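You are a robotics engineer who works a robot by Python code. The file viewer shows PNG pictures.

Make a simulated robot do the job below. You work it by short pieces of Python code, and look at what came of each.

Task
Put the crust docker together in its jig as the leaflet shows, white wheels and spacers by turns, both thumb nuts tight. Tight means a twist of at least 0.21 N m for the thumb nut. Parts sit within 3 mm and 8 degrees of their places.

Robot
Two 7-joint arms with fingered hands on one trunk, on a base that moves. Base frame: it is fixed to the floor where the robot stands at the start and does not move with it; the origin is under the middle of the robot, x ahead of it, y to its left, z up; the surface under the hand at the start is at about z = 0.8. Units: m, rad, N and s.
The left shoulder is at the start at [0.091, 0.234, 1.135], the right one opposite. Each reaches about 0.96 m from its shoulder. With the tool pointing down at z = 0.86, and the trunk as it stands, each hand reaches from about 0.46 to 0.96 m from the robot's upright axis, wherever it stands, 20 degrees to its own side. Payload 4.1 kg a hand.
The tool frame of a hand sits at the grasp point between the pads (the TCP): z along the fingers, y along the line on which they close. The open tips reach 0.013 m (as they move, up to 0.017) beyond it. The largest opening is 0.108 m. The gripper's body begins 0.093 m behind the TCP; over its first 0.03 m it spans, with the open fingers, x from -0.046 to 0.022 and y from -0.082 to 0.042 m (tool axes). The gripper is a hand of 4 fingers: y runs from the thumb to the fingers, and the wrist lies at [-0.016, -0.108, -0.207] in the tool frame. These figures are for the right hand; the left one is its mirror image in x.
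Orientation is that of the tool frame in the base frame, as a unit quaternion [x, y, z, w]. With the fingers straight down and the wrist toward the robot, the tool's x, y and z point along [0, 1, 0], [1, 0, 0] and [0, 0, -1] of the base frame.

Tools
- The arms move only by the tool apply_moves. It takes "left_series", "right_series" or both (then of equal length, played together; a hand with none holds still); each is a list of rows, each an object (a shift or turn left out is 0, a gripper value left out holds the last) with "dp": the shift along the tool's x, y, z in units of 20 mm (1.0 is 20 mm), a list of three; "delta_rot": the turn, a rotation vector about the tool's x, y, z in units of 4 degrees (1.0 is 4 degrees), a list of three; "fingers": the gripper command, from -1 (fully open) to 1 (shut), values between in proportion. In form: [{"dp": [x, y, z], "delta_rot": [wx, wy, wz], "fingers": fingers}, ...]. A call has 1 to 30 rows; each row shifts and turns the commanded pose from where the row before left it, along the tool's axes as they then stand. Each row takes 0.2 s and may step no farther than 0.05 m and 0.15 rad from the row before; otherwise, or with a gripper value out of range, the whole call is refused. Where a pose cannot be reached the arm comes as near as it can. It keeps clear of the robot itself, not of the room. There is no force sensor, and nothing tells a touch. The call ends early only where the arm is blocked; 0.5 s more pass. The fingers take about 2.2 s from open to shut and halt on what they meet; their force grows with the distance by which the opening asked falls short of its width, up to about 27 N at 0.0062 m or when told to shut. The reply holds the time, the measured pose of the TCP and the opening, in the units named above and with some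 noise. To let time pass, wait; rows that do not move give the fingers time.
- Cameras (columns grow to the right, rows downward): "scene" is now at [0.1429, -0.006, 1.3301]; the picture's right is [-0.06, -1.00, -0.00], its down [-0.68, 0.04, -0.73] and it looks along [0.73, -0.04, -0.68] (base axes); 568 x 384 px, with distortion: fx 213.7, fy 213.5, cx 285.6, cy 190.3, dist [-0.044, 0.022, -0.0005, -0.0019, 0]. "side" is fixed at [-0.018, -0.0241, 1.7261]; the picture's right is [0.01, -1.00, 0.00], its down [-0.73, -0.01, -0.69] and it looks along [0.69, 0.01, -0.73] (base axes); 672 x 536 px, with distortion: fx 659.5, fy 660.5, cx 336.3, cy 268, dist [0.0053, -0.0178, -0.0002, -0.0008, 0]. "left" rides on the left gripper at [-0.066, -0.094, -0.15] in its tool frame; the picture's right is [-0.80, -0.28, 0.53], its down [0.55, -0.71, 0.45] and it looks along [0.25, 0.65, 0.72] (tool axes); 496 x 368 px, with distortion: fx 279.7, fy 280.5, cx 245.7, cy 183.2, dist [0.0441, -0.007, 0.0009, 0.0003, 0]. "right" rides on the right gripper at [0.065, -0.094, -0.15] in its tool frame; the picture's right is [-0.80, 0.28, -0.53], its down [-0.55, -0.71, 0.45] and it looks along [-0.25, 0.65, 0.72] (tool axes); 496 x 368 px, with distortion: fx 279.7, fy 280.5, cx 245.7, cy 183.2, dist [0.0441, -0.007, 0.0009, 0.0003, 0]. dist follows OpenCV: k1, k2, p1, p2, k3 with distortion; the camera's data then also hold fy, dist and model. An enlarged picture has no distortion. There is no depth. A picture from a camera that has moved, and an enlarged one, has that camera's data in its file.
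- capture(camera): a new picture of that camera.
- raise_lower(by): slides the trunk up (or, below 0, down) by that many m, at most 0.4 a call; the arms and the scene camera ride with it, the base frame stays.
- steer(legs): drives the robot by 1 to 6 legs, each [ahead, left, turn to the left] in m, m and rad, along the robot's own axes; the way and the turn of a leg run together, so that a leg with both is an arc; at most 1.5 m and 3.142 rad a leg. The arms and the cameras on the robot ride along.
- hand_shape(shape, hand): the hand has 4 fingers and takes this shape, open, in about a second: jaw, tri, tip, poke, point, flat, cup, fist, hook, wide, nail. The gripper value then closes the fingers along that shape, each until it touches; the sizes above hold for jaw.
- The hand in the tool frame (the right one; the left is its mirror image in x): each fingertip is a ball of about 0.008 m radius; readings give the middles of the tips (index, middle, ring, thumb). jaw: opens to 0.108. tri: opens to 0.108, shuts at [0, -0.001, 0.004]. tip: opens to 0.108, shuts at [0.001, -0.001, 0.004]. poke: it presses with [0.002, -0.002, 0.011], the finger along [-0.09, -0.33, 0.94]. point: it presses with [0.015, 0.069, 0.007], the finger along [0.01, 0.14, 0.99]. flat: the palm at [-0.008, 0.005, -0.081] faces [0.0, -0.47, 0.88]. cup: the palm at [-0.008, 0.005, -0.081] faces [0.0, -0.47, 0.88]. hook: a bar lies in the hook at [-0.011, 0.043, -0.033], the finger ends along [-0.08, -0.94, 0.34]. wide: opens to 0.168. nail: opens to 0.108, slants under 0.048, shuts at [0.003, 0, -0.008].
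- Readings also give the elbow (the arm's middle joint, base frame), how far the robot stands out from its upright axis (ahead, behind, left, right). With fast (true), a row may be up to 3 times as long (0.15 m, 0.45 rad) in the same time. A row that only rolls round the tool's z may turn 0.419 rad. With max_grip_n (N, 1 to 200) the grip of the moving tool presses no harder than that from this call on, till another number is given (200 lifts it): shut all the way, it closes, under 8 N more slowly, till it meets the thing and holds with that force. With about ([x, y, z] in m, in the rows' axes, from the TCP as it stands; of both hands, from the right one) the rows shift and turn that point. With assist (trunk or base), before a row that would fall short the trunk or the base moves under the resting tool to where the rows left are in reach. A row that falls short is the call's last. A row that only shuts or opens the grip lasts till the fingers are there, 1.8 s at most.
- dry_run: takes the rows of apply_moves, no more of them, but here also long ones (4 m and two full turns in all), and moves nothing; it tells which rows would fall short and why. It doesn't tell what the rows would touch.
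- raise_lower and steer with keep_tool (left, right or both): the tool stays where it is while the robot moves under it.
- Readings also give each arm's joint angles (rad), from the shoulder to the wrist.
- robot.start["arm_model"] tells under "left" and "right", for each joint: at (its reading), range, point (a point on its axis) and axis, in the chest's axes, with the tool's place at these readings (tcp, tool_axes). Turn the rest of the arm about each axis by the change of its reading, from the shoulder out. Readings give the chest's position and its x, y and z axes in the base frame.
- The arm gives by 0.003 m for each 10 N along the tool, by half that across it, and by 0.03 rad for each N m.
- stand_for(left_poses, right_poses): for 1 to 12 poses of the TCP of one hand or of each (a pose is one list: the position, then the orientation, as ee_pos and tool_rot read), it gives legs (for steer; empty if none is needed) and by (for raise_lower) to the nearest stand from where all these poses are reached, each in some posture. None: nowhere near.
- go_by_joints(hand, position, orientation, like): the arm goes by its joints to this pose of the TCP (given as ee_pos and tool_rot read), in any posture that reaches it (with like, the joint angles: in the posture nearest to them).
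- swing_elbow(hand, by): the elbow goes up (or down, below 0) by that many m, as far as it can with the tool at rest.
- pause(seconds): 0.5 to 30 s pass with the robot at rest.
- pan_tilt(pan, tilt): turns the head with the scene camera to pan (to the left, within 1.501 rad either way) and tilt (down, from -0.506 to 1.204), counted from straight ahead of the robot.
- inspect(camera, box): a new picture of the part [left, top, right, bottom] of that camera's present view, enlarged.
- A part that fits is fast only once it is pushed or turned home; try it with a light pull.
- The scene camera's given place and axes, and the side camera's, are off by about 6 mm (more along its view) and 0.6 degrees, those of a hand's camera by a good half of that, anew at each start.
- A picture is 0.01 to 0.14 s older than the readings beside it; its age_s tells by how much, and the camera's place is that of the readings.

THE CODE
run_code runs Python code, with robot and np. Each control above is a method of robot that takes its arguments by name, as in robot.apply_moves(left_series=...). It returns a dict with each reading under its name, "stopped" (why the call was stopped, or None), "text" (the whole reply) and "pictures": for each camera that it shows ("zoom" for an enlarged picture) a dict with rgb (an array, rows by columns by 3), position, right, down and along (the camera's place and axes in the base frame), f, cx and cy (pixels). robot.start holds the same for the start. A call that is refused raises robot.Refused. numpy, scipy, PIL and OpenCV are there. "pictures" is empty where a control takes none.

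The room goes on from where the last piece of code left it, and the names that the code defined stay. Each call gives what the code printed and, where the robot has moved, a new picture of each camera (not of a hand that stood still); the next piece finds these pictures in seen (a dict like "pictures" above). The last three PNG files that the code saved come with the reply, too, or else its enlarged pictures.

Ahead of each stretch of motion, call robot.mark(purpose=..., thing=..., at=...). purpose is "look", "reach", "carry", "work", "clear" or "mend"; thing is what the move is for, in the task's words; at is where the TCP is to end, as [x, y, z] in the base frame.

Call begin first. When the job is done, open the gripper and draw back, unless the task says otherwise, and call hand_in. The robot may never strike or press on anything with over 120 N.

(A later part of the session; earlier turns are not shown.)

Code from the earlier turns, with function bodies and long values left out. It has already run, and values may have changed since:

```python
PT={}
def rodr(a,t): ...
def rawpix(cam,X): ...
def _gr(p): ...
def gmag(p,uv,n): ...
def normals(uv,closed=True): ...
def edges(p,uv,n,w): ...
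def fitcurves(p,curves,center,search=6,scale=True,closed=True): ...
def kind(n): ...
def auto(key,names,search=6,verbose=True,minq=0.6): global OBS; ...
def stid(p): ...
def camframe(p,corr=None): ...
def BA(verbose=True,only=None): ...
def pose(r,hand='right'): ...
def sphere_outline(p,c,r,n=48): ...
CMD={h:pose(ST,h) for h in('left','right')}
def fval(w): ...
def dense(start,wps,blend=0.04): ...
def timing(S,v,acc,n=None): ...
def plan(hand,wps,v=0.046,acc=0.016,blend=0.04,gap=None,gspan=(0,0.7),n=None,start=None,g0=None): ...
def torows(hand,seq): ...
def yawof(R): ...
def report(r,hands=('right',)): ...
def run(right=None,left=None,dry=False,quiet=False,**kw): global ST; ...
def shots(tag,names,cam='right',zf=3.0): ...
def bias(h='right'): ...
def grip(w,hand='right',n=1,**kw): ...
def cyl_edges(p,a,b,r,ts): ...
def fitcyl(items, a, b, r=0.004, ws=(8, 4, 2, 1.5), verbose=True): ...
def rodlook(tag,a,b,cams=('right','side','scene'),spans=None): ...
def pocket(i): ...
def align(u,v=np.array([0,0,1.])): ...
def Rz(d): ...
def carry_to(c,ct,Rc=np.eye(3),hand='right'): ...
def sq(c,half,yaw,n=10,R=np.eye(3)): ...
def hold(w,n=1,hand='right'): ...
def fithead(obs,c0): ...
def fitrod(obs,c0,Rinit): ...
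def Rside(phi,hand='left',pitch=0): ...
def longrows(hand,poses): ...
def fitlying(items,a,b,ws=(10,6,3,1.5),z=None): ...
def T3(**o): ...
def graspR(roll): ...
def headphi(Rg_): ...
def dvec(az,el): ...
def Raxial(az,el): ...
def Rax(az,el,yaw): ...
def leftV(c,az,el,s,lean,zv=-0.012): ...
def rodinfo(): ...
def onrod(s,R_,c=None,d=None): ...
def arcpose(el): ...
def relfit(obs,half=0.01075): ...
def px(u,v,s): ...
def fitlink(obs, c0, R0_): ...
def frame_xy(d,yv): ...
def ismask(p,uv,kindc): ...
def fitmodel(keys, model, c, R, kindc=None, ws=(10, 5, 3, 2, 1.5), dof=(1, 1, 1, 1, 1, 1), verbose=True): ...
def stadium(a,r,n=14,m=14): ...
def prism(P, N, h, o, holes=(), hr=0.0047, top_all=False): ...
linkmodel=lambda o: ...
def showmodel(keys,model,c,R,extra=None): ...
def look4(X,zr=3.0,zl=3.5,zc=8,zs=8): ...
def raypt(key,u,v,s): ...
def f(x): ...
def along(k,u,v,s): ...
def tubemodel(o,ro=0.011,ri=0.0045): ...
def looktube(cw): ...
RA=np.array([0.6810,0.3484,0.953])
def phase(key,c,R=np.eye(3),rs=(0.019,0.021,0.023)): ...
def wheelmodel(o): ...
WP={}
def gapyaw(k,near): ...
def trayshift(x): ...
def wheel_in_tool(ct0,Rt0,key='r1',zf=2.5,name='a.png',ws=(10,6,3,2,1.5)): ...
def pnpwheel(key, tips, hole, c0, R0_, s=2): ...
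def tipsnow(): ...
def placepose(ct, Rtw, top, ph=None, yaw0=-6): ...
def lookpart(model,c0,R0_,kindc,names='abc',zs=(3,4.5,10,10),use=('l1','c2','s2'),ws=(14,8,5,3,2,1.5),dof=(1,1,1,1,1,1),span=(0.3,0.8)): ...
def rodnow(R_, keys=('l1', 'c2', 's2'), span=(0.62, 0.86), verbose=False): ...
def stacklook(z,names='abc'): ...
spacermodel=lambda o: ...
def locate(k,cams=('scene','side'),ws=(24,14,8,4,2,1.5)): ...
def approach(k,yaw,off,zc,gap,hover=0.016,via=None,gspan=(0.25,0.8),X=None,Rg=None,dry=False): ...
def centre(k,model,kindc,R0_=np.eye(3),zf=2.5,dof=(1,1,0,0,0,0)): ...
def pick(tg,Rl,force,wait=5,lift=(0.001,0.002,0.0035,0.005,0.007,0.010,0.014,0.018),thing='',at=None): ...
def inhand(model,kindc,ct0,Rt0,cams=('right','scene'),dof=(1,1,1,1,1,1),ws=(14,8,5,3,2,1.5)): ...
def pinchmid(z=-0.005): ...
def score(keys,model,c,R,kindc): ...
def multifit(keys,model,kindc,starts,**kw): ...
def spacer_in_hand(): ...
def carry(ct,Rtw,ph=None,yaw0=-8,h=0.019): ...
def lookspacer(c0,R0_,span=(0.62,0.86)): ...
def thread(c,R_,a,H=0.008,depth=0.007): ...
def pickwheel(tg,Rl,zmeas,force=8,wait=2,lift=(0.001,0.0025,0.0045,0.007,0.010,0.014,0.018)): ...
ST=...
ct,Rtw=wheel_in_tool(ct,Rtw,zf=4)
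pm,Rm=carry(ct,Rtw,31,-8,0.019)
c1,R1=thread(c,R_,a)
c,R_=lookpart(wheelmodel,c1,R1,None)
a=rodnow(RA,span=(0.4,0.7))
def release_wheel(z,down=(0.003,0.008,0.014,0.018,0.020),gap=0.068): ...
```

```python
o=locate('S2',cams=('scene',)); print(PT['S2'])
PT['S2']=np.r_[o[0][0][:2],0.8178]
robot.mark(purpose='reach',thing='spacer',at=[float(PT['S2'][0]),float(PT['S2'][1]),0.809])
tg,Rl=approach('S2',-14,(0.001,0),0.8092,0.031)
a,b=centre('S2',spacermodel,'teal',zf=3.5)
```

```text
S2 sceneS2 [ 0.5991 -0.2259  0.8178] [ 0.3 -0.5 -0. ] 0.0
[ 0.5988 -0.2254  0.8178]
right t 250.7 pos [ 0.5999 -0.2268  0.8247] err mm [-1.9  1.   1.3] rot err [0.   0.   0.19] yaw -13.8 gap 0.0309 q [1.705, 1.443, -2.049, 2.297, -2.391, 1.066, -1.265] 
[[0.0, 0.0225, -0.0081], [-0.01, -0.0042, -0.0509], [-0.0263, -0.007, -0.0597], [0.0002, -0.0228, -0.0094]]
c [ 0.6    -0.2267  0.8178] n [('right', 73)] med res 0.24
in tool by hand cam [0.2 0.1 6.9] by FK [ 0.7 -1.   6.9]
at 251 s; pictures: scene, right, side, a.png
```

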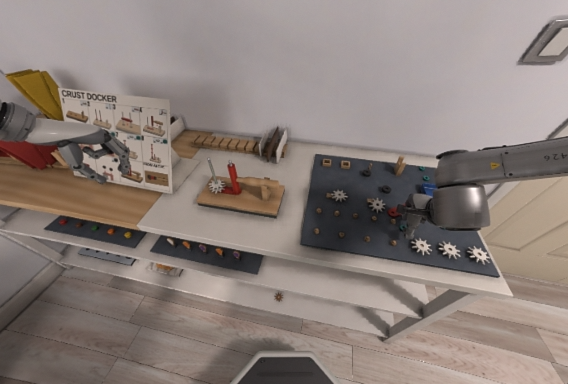

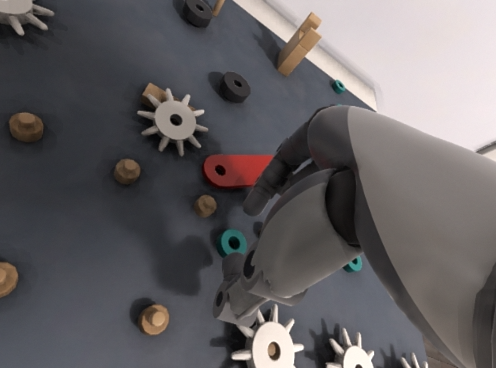

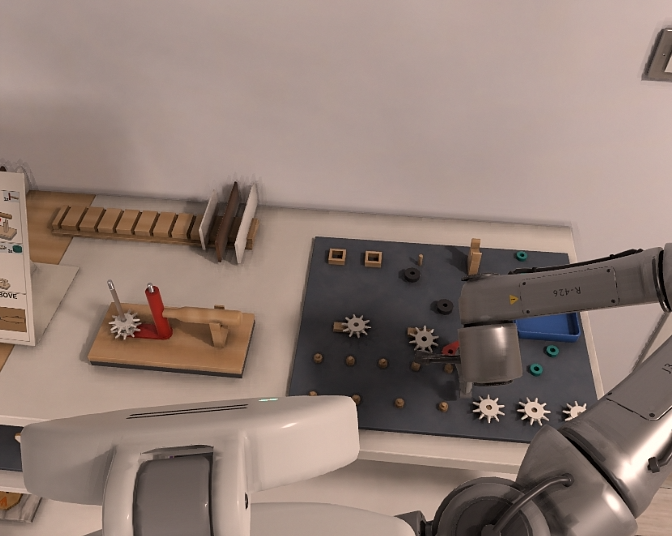

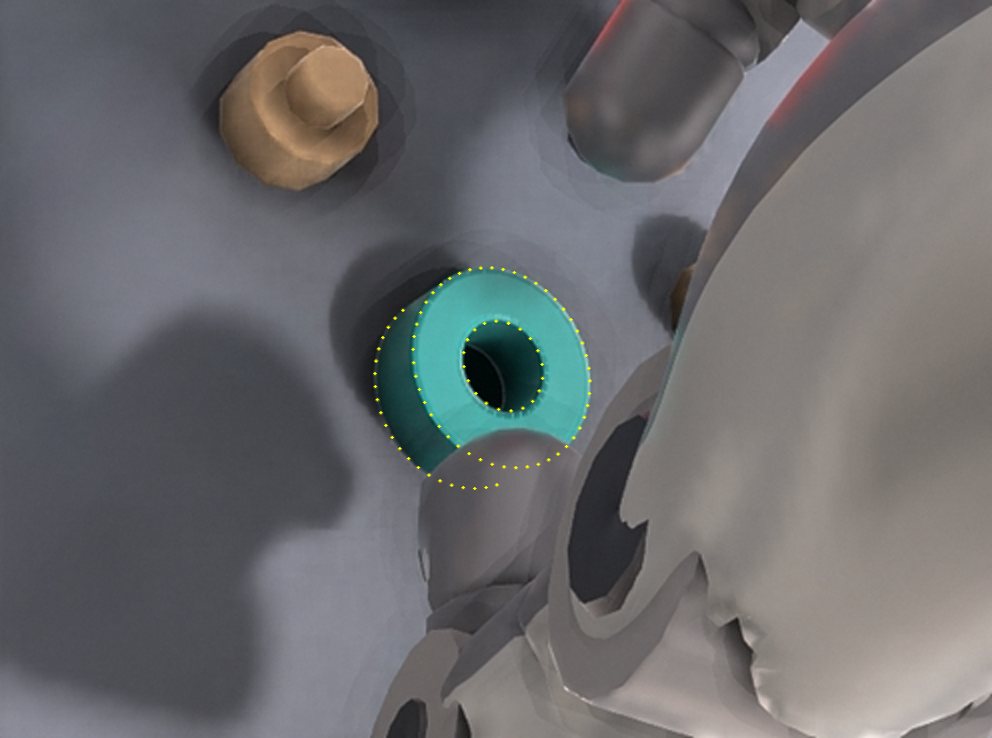

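```python
def pickspacer(tg,Rl,a,b):
    d=0.7*a+0.3*b; tg=tg+Rl@np.array([d[0]-0.001,d[1],0]); tg[2]=0.8082
    pick(tg,Rl,6,wait=4,thing='spacer',at=[float(RA[0]),float(RA[1]),0.94])
    return spacer_in_hand()
ct,Rtw=pickspacer(tg,Rl,a,b)
```

```text
right t 251.8 pos [ 0.6006 -0.2266  0.8104] err mm [-0.8  1.8  2.2] rot err [ 0.07 -0.09  0.19] yaw -13.8 gap 0.0318 q [1.665, 1.422, -2.046, 2.288, -2.433, 1.066, -1.232] 
[[0.0, 0.0225, -0.0081], [-0.01, -0.0042, -0.0509], [-0.0263, -0.007, -0.0597], [0.0002, -0.0228, -0.0094]]
right t 253.8 pos [ 0.6005 -0.2264  0.8102] err mm [-0.9  2.   2. ] rot err [ 0.07 -0.09  0.19] yaw -13.8 gap 0.0156 q [1.665, 1.422, -2.046, 2.288, -2.431, 1.066, -1.232] 
[[0.0018, 0.0157, -0.0085], [-0.01, -0.0037, -0.061], [-0.0273, -0.0061, -0.0689], [0.0011, -0.0154, -0.0086]]
right t 255.9 pos [ 0.5999 -0.2269  0.8272] err mm [-1.5  1.5  1. ] rot err [0.   0.   0.19] yaw -13.8 gap 0.0138 q [1.705, 1.456, -2.04, 2.3, -2.381, 1.068, -1.279] 
[[0.0017, 0.0152, -0.0077], [-0.0091, -0.0028, -0.0632], [-0.0269, -0.005, -0.0707], [0.0003, -0.0141, -0.0083]]
score 37.6
in tool mm [ 1.4 -0.7 -4.7] normal deg [  3.  -13.6]
at 256 s; pictures: scene, right, side, a.png
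```

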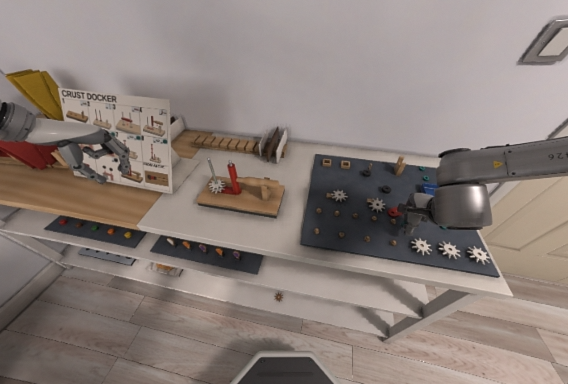

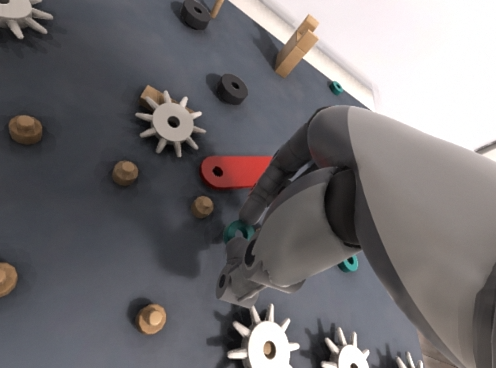

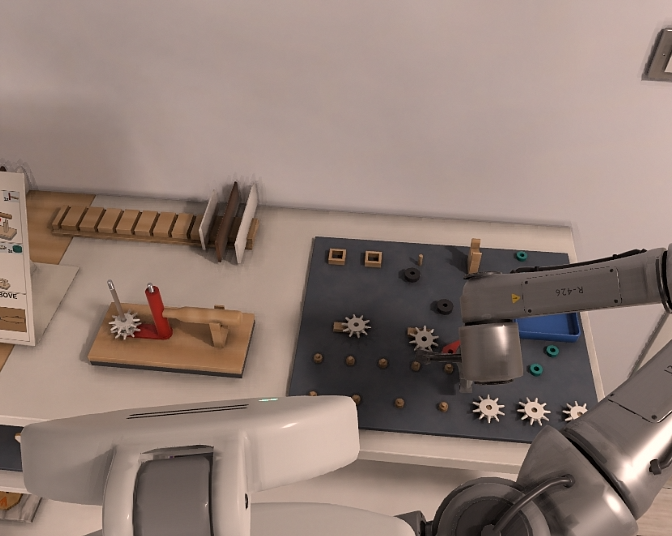

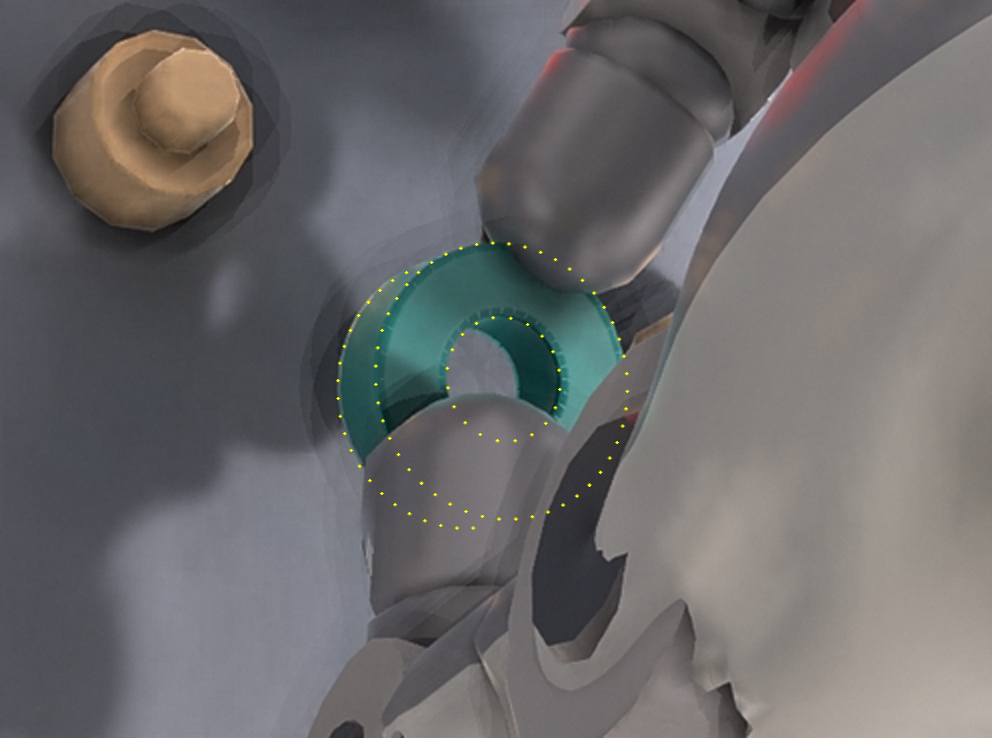

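```python
RA=np.array([0.6803,0.3481,0.953])
pm,Rm=carry(ct,Rtw,None,-6,0.018)
c,R_,a=lookspacer(pm+Rm@ct,Rm@Rtw,span=(0.45,0.8))
```

```text
right t 261.1 pos [0.681  0.3475 0.9652] err mm [-1.4  1.7  0.5] rot err [-0.14  0.11  0.06] yaw -5.6 gap 0.0118 q [1.939, 0.131, -1.63, 0.885, -1.461, 1.3, -1.752] 
[[0.0023, 0.014, -0.0085], [-0.0091, -0.0028, -0.0632], [-0.0269, -0.005, -0.0707], [0.0003, -0.0141, -0.0083]]
score 76.0
rod [0.6807 0.3483 0.953 ] bottom-rod [2.  1.2 8.7] tilt [-0.5 -2.8]
at 261 s; pictures: scene, right, side, a.png, b.png, c.png
```

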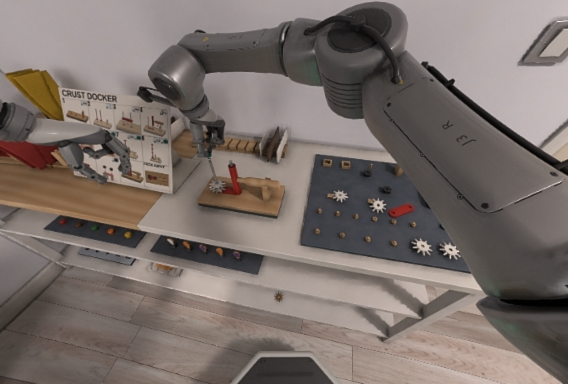

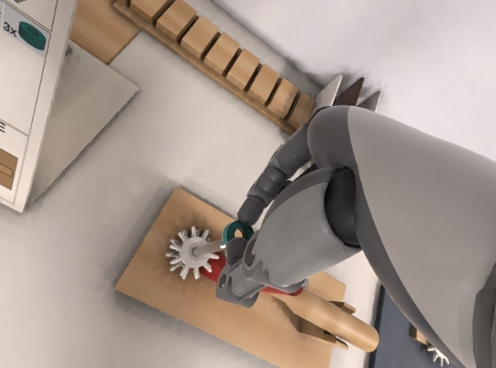

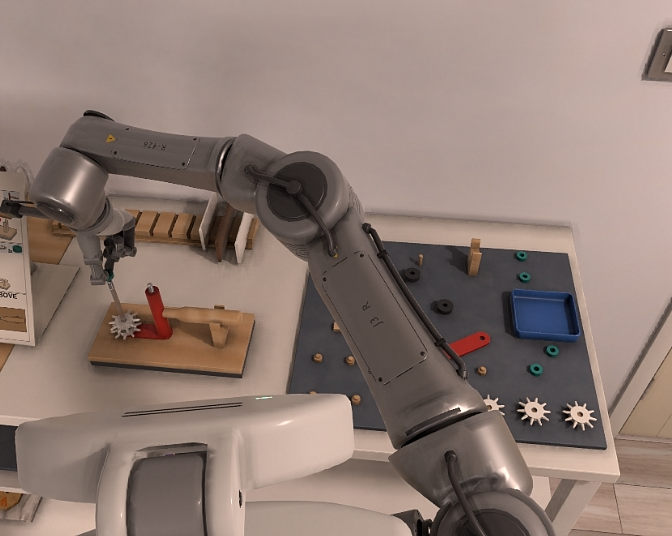

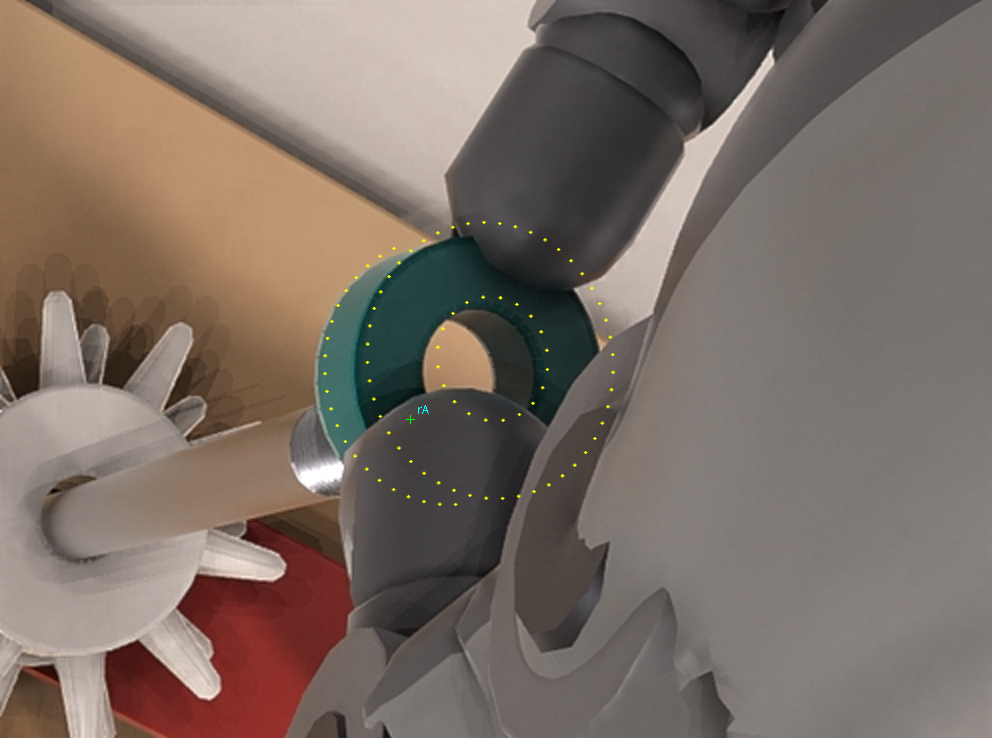

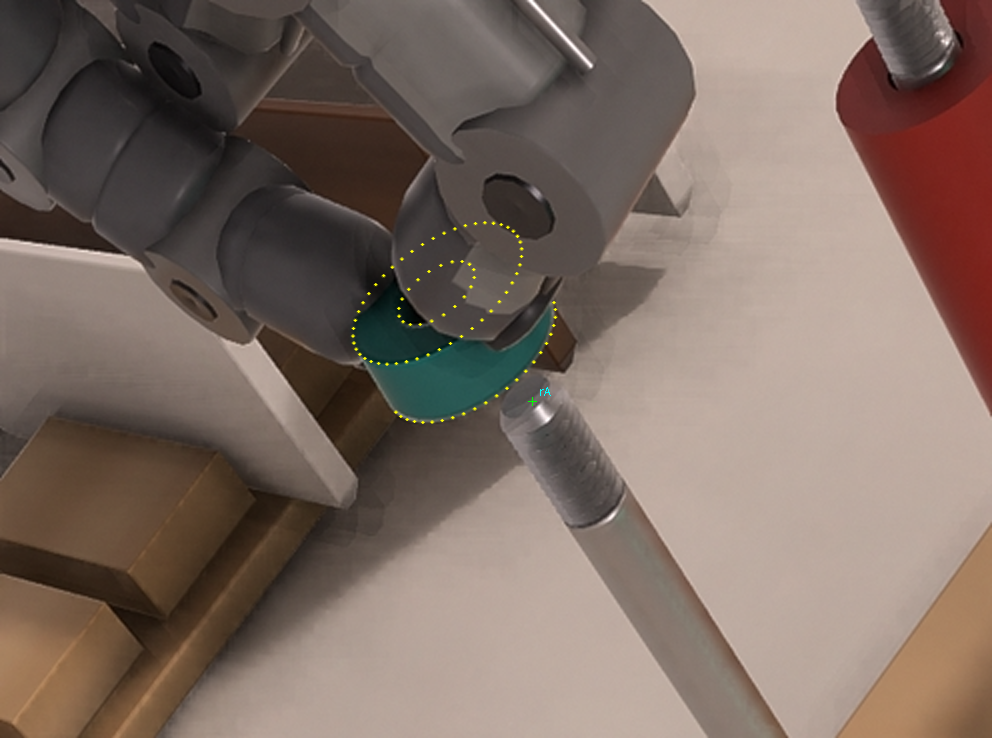

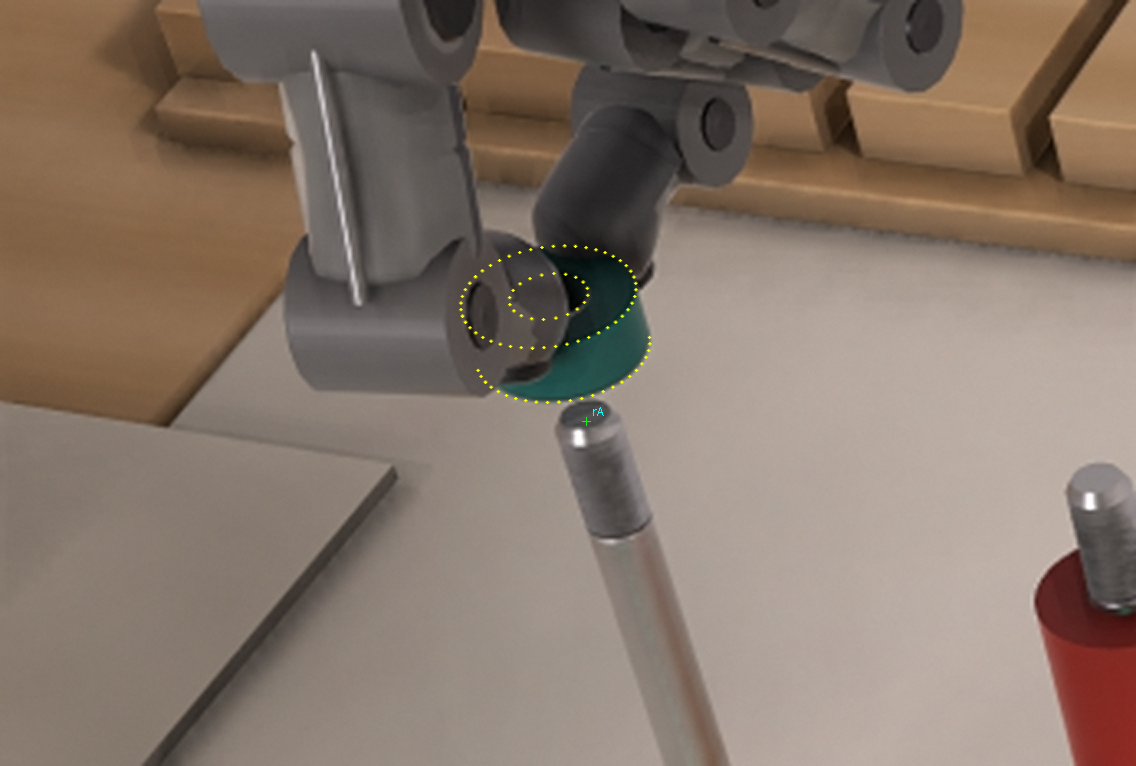

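```python
c1,R1=thread(c,R_,a)
c,R_,a=lookspacer(c1,R1,span=(0.45,0.8))
```

```text
right t 263.6 pos [0.6778 0.346  0.9514] err mm [-2.6  1.3  2.2] rot err [ 0.14 -0.07 -0.04] yaw -6.3 gap 0.0113 q [1.93, 0.096, -1.646, 0.85, -1.461, 1.325, -1.772] 
[[0.0023, 0.014, -0.0085], [-0.0091, -0.0028, -0.0632], [-0.0269, -0.005, -0.0707], [0.0003, -0.0141, -0.0083]]
score 80.0
rod [0.6806 0.3483 0.953 ] bottom-rod [-0.  -0.4 -6.2] tilt [-1.6 -0.5]
at 264 s; pictures: scene, right, side, a.png, b.png, c.png
```

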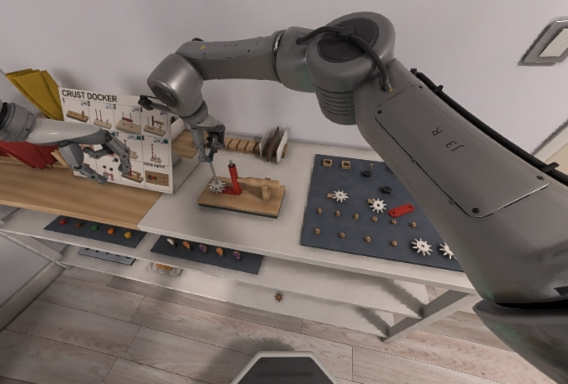

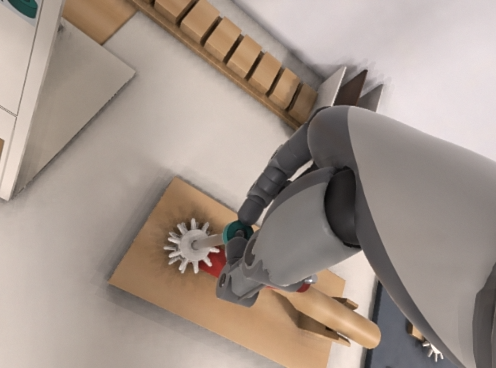

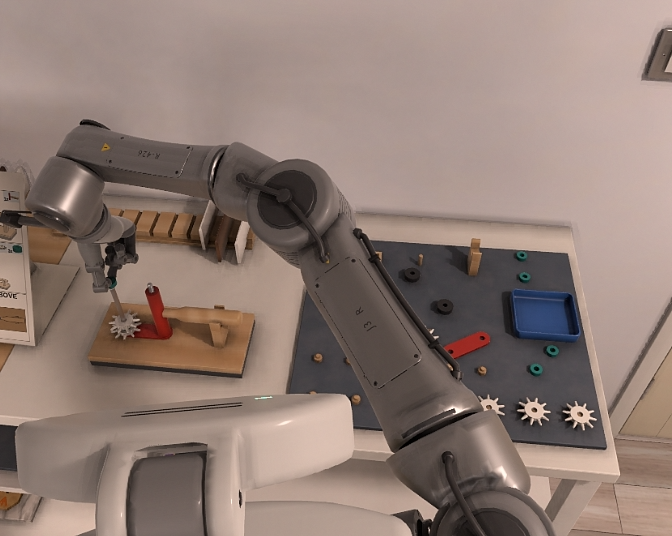

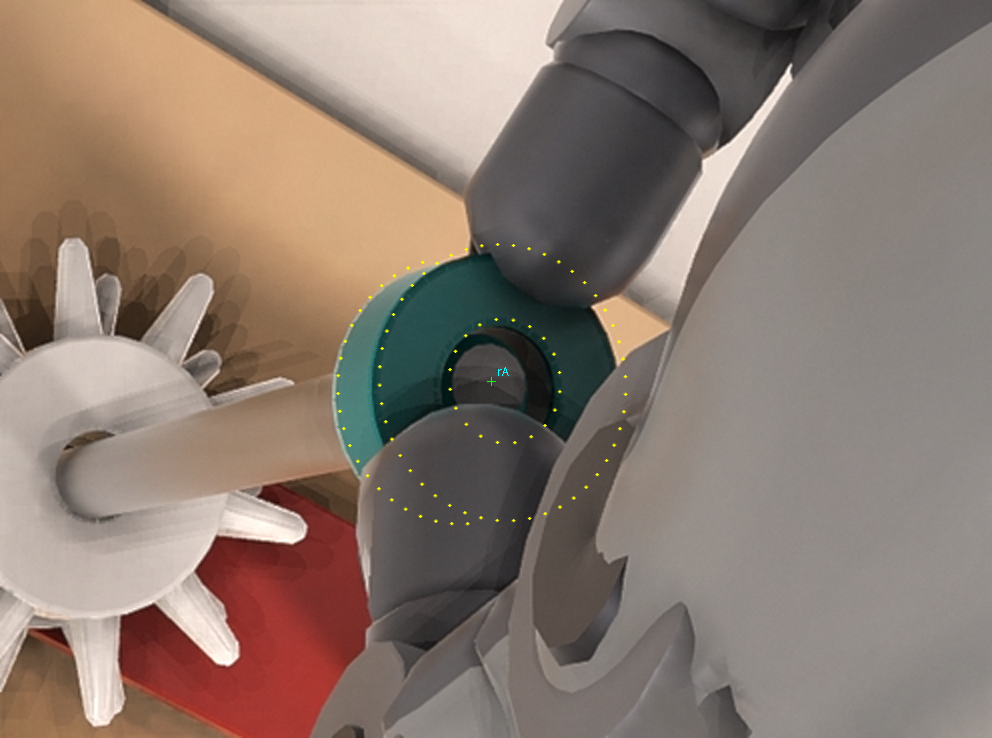

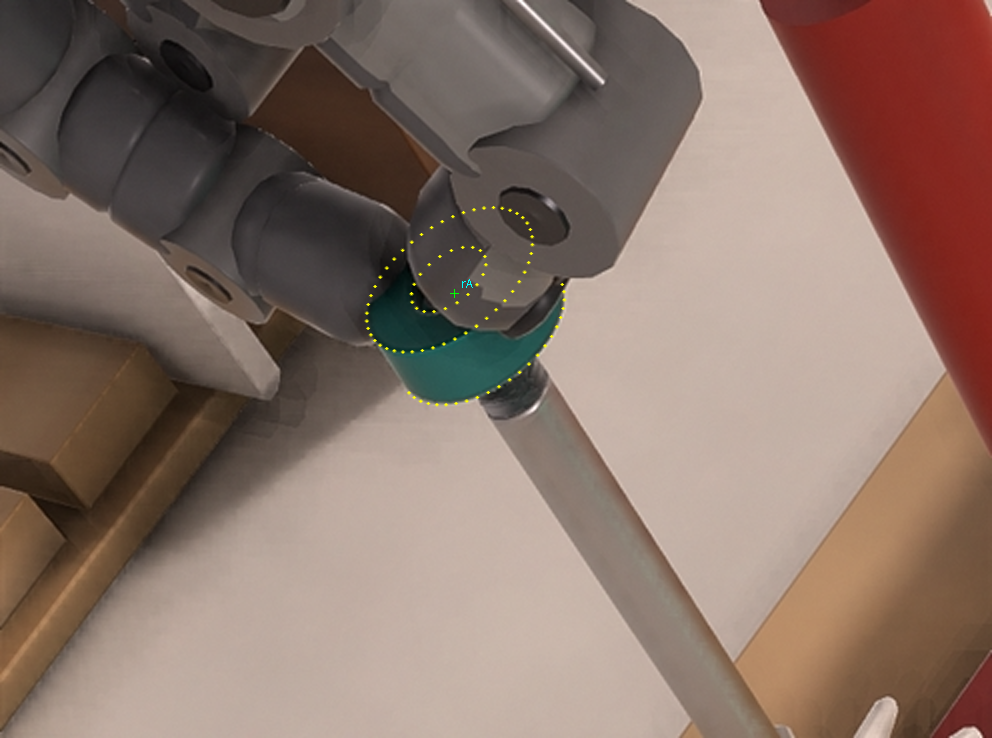

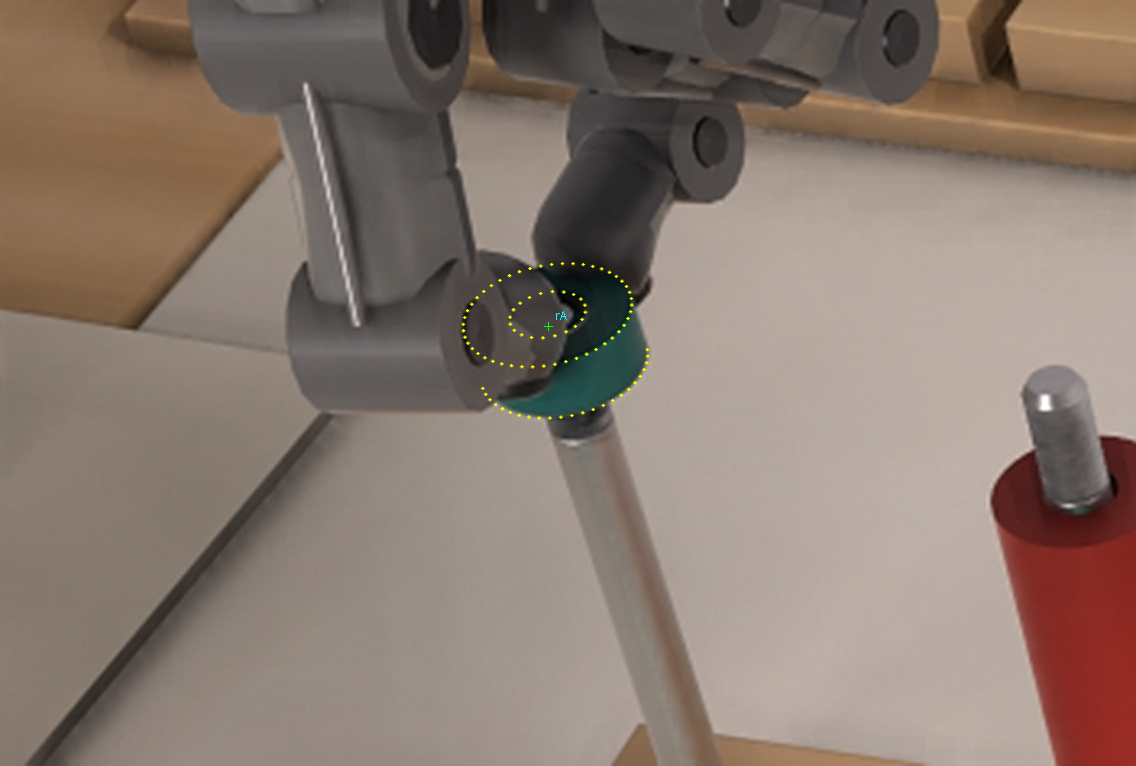

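```python
def release_spacer(z,gap=0.046,down=(0.002,0.005,0.008,0.010)):
    p0,Rc0=CMD['right']
    r=run(right=[(p0+[0,0,-d],Rc0,0.0) for d in down]); print(r['right_fingertips'])
    robot.mark(purpose='clear',thing='spacer',at=[float(x) for x in p0+[0,0,-down[-1]]])
    grip(gap)
    X=stacklook(z)
    c,R_=fitmodel(['l1','c2','s2'],spacermodel,X,np.eye(3),'teal',ws=(8,5,3,2,1.5),dof=(1,1,1,0,0,0))
o=locate('W4',cams=('scene',))
release_spacer(0.864)
```

```text
W4 sceneW4 [ 0.5397 -0.2557  0.8256] [ 0.2 -0.6  0. ] -6.5
right t 264.9 pos [0.6786 0.3456 0.9408] err mm [-1.8  0.9  1.6] rot err [ 0.14 -0.07 -0.04] yaw -6.3 gap 0.0129 q [1.916, 0.091, -1.653, 0.852, -1.47, 1.312, -1.765] 
[[0.0023, 0.014, -0.0085], [-0.0091, -0.0028, -0.0632], [-0.0269, -0.005, -0.0707], [0.0003, -0.0141, -0.0083]]
right t 266.6 pos [0.6787 0.3456 0.9409] err mm [-1.7  0.9  1.7] rot err [ 0.14 -0.07 -0.04] yaw -6.3 gap 0.0459 q [1.916, 0.091, -1.653, 0.852, -1.47, 1.312, -1.765] 
[[-0.0007, 0.0317, -0.0077], [-0.01, -0.0032, -0.0514], [-0.0273, -0.008, -0.0595], [-0.0021, -0.0315, -0.0091]]
c [0.6809 0.3484 0.8627] n [('left', 76), ('scene', 76), ('side', 73)] med res 0.24
at 267 s; pictures: scene, right, side, a.png, b.png
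```

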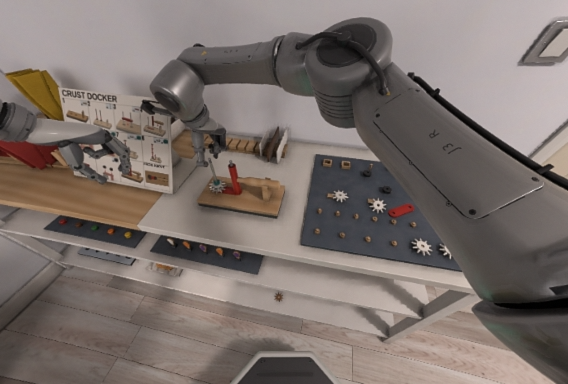

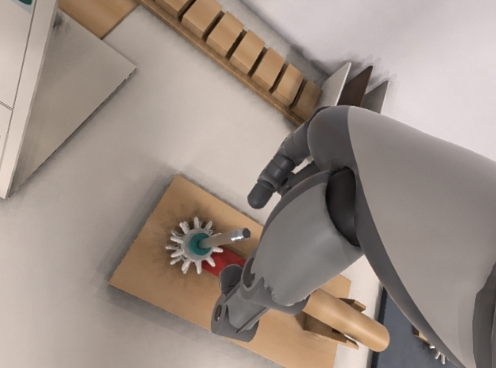

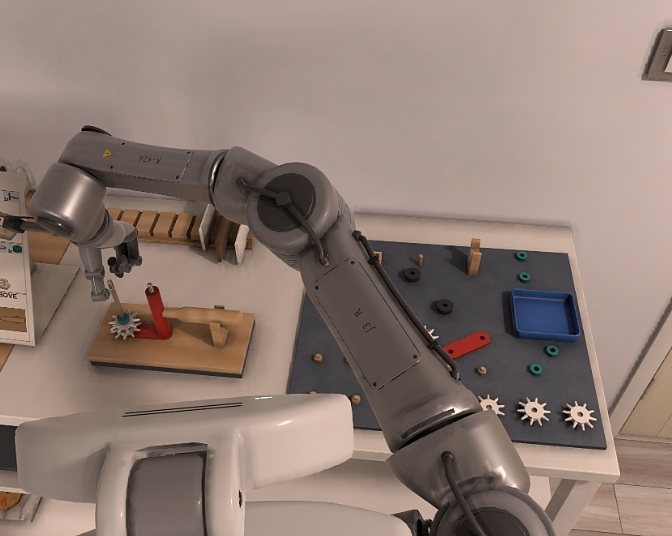

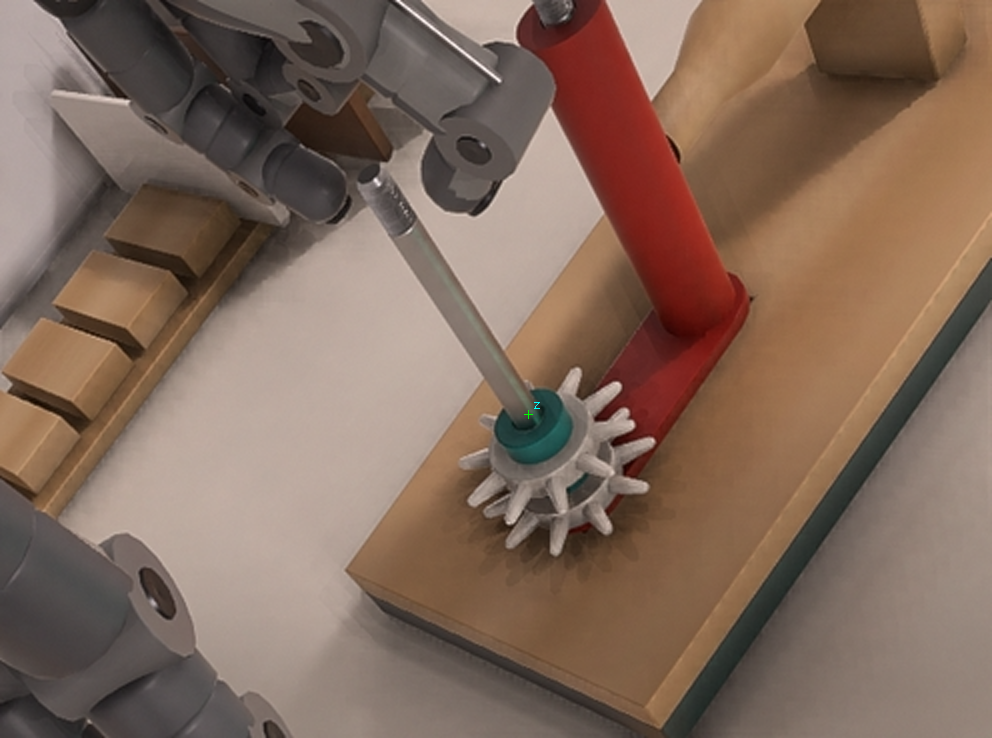

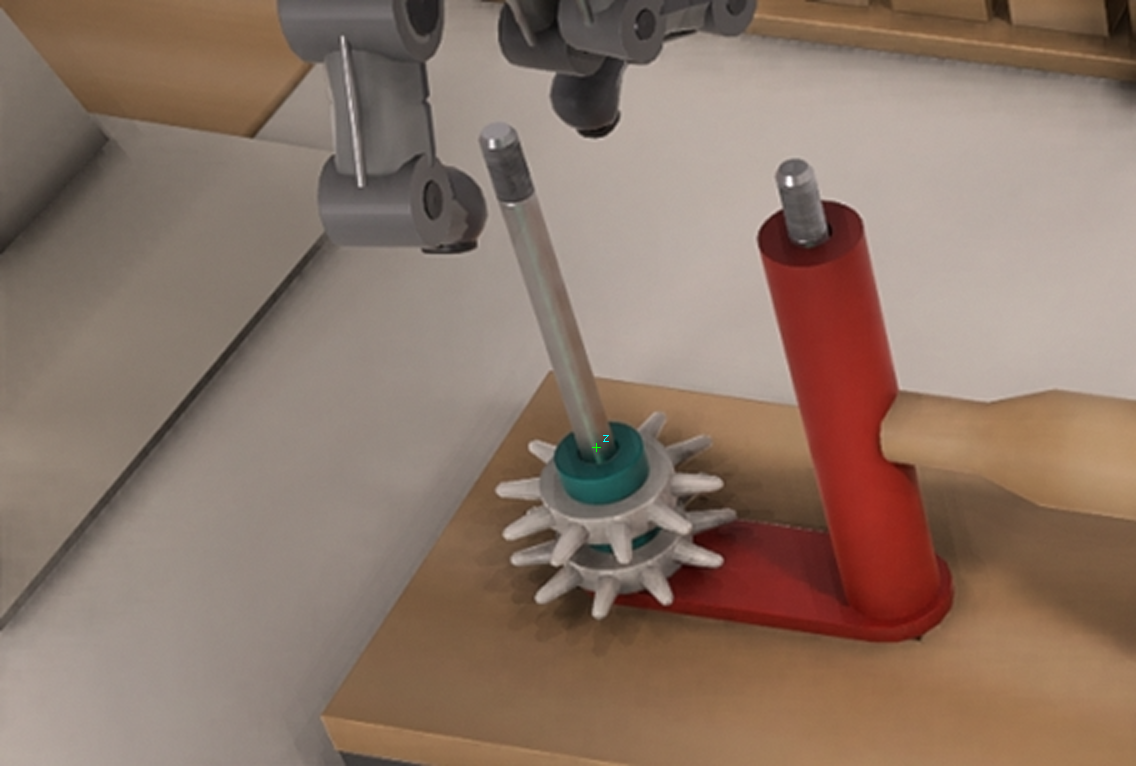

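```python
def gowheel(k,near,zc=0.8177):
    X=PT[k]; yaw=gapyaw(k,near)-1
    robot.mark(purpose='reach',thing='white wheel',at=[float(X[0]),float(X[1]),zc])
    tg,Rl=approach(k,yaw,(0,0),zc,0.046)
    a,b=centre(k,wheelmodel,'white',Rz(WP[k][1]),dof=(1,1,0,0,0,1))
    return tg,Rl,a,b
PT['W4']=np.array([0.5397,-0.2557,0.8256])
tg,Rl,a,b=gowheel('W4',-20)
```

```text
right t 271.6 pos [ 0.5413 -0.2556  0.8329] err mm [-1.4  1.1  1. ] rot err [-0.04 -0.16  0.03] yaw -25.3 gap 0.0475 q [1.759, 1.52, -2.138, 2.459, -2.41, 1.23, -1.054] 
[[-0.0007, 0.0317, -0.0077], [-0.01, -0.0032, -0.0514], [-0.0273, -0.008, -0.0595], [-0.0021, -0.0315, -0.0091]]
c [ 0.5396 -0.2557  0.8256] n [('right', 116)] med res 0.21
in tool by hand cam [-0.8 -1.5  7.3] by FK [-0.8 -1.4  7.3]
at 272 s; pictures: scene, right, side, a.png
```

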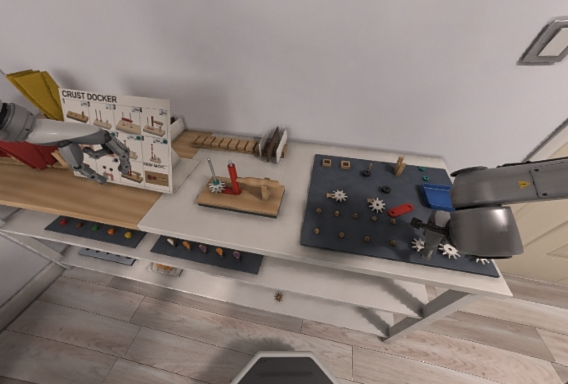

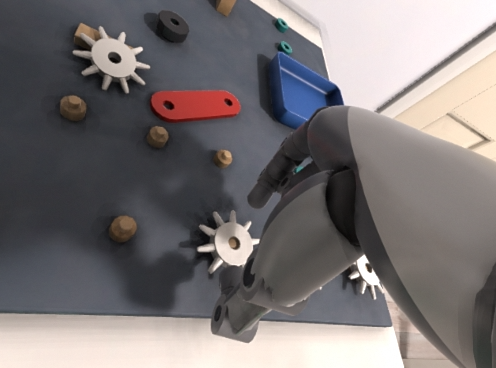

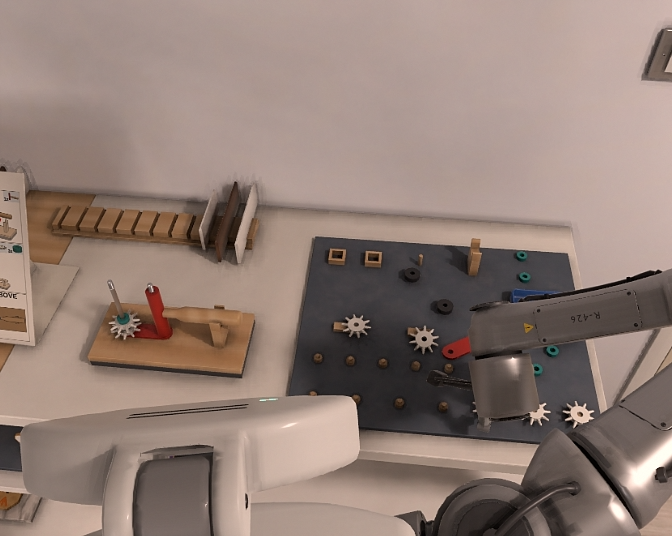

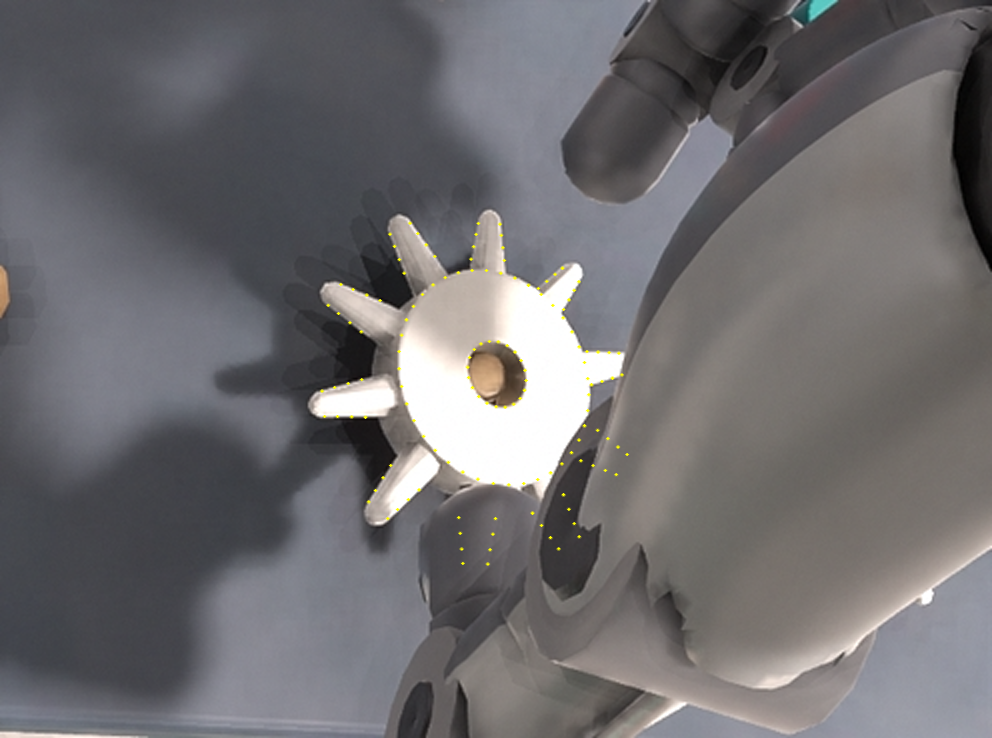

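```python
tg=tg+Rl@np.array([-0.0006,-0.001,0]); tg[2]=0.8157
r=pickwheel(tg,Rl,0.8175)
ct,Rtw=wheel_in_tool(np.array([-0.000,-0.005,-0.004]),Rl.T@Rz(WP['W4'][1]),zf=3.2)
```

```text
right t 272.9 pos [ 0.5393 -0.2554  0.8171] err mm [-2.2  1.4  1.4] rot err [0.   0.   0.03] yaw -25.3 gap 0.0475 q [1.707, 1.487, -2.135, 2.452, -2.459, 1.236, -1.007] 
[[-0.0007, 0.0317, -0.0077], [-0.01, -0.0032, -0.0514], [-0.0273, -0.008, -0.0595], [-0.0021, -0.0315, -0.0091]]
right t 274.2 pos [ 0.5418 -0.2548  0.8181] err mm [0.3 2.  2.4] rot err [-0.04 -0.16  0.03] yaw -25.3 gap 0.0282 q [1.709, 1.489, -2.133, 2.454, -2.457, 1.236, -1.009] 
[[0.0006, 0.0246, -0.0058], [-0.01, -0.0032, -0.0514], [-0.0273, -0.008, -0.0595], [-0.001, -0.0261, -0.008]]
right t 276.1 pos [ 0.5395 -0.2549  0.8346] err mm [-2.   1.9  0.9] rot err [0.   0.   0.03] yaw -25.3 gap 0.0204 q [1.756, 1.527, -2.126, 2.464, -2.403, 1.237, -1.059] 
[[0.0019, 0.0125, -0.0054], [-0.009, -0.0038, -0.0512], [-0.0273, -0.008, -0.0595], [-0.0009, -0.0298, -0.008]]
c [ 0.5332 -0.2511  0.8393] n [('right', 90)] med res 0.12
wheel in tool mm [ 0.8 -7.3 -4.7] normal (x,y) deg [5.2 3.3] world tilt [5.2 3.3]
at 276 s; pictures: scene, right, side, a.png
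```

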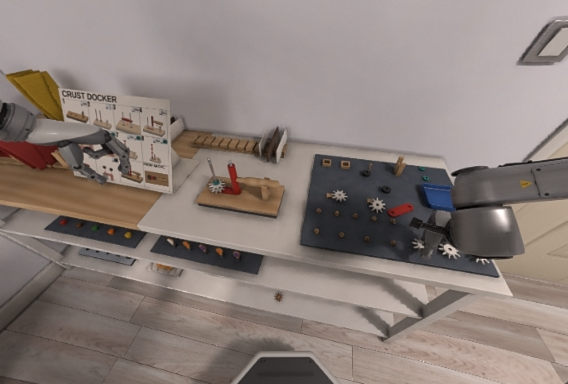

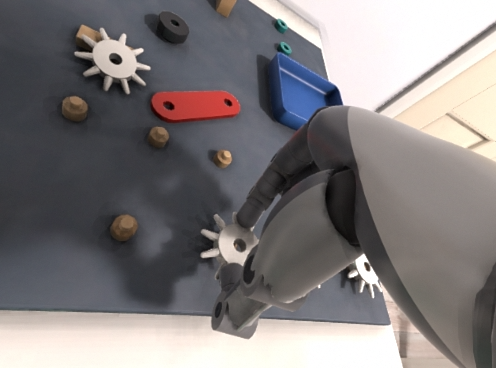

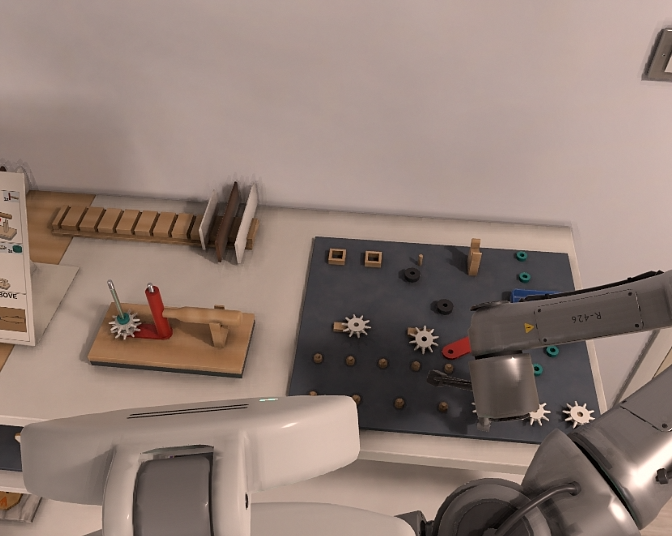

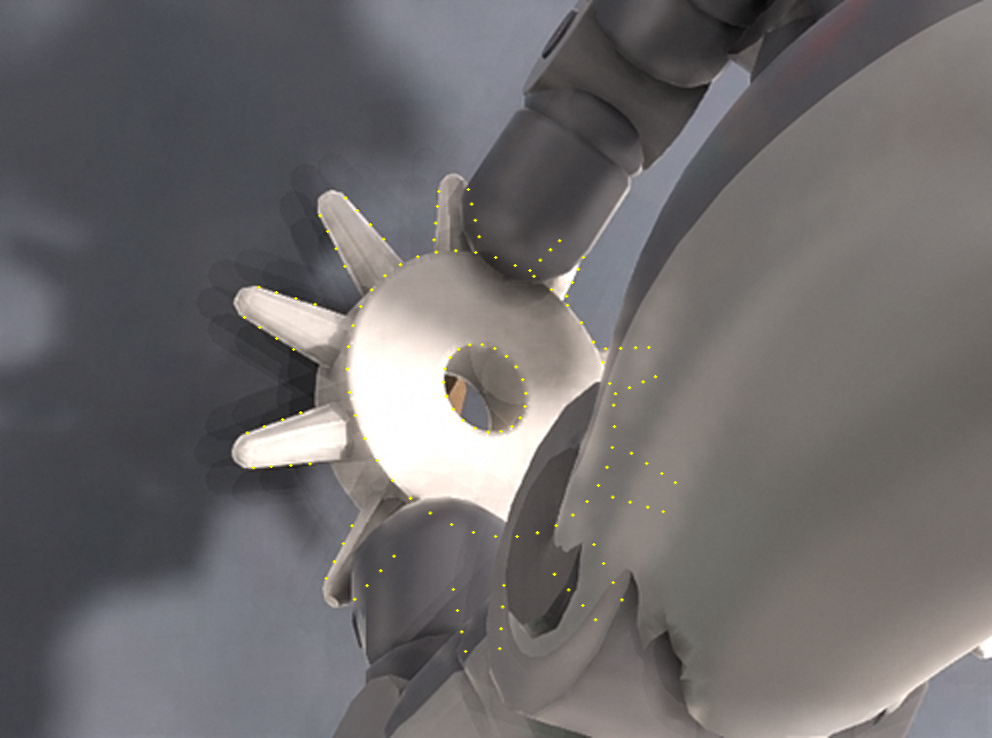

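```python
def lookwheel(c0,R0_,span=(0.55,0.8)):
    c,R_=lookpart(wheelmodel,c0,R0_,None)
    a=rodnow(RA,span=span); pm,Rm=pose(ST)
    print('rod',a,'bottom-rod',((c-0.008*R_[:,2]-a)*1000).round(1),'tilt',np.degrees(R_[:2,2]).round(1),'phase',np.degrees(np.arctan2(R_[1,0],R_[0,0]))%36,'in tool',(Rm.T@(c-pm)*1000).round(1))
    return c,R_,a
pm,Rm=carry(ct,Rtw,11,-6,0.018)
c,R_,a=lookwheel(pm+Rm@ct,Rm@Rtw,span=(0.45,0.75))
```

```text
right t 281.3 pos [0.6888 0.3463 0.9675] err mm [-1.6  1.2  2.3] rot err [-0.22  0.14 -0.37] yaw -11.3 gap 0.0209 q [2.019, 0.115, -1.679, 1.061, -1.726, 1.307, -1.384] 
[[0.0021, 0.0114, -0.0066], [-0.0096, -0.0026, -0.0636], [-0.0269, -0.003, -0.0711], [-0.0021, -0.0297, -0.008]]
c [0.6813 0.3475 0.9705] n [('left', 122), ('scene', 127), ('side', 126)] med res 0.22
rod [0.6799 0.3479 0.953 ] bottom-rod [ 1.6 -0.5  9.5] tilt [-1.8  0.6] phase 12.000855524144107 in tool [ 0.  -7.4 -3.4]
at 281 s; pictures: scene, right, side, a.png, b.png, c.png
```

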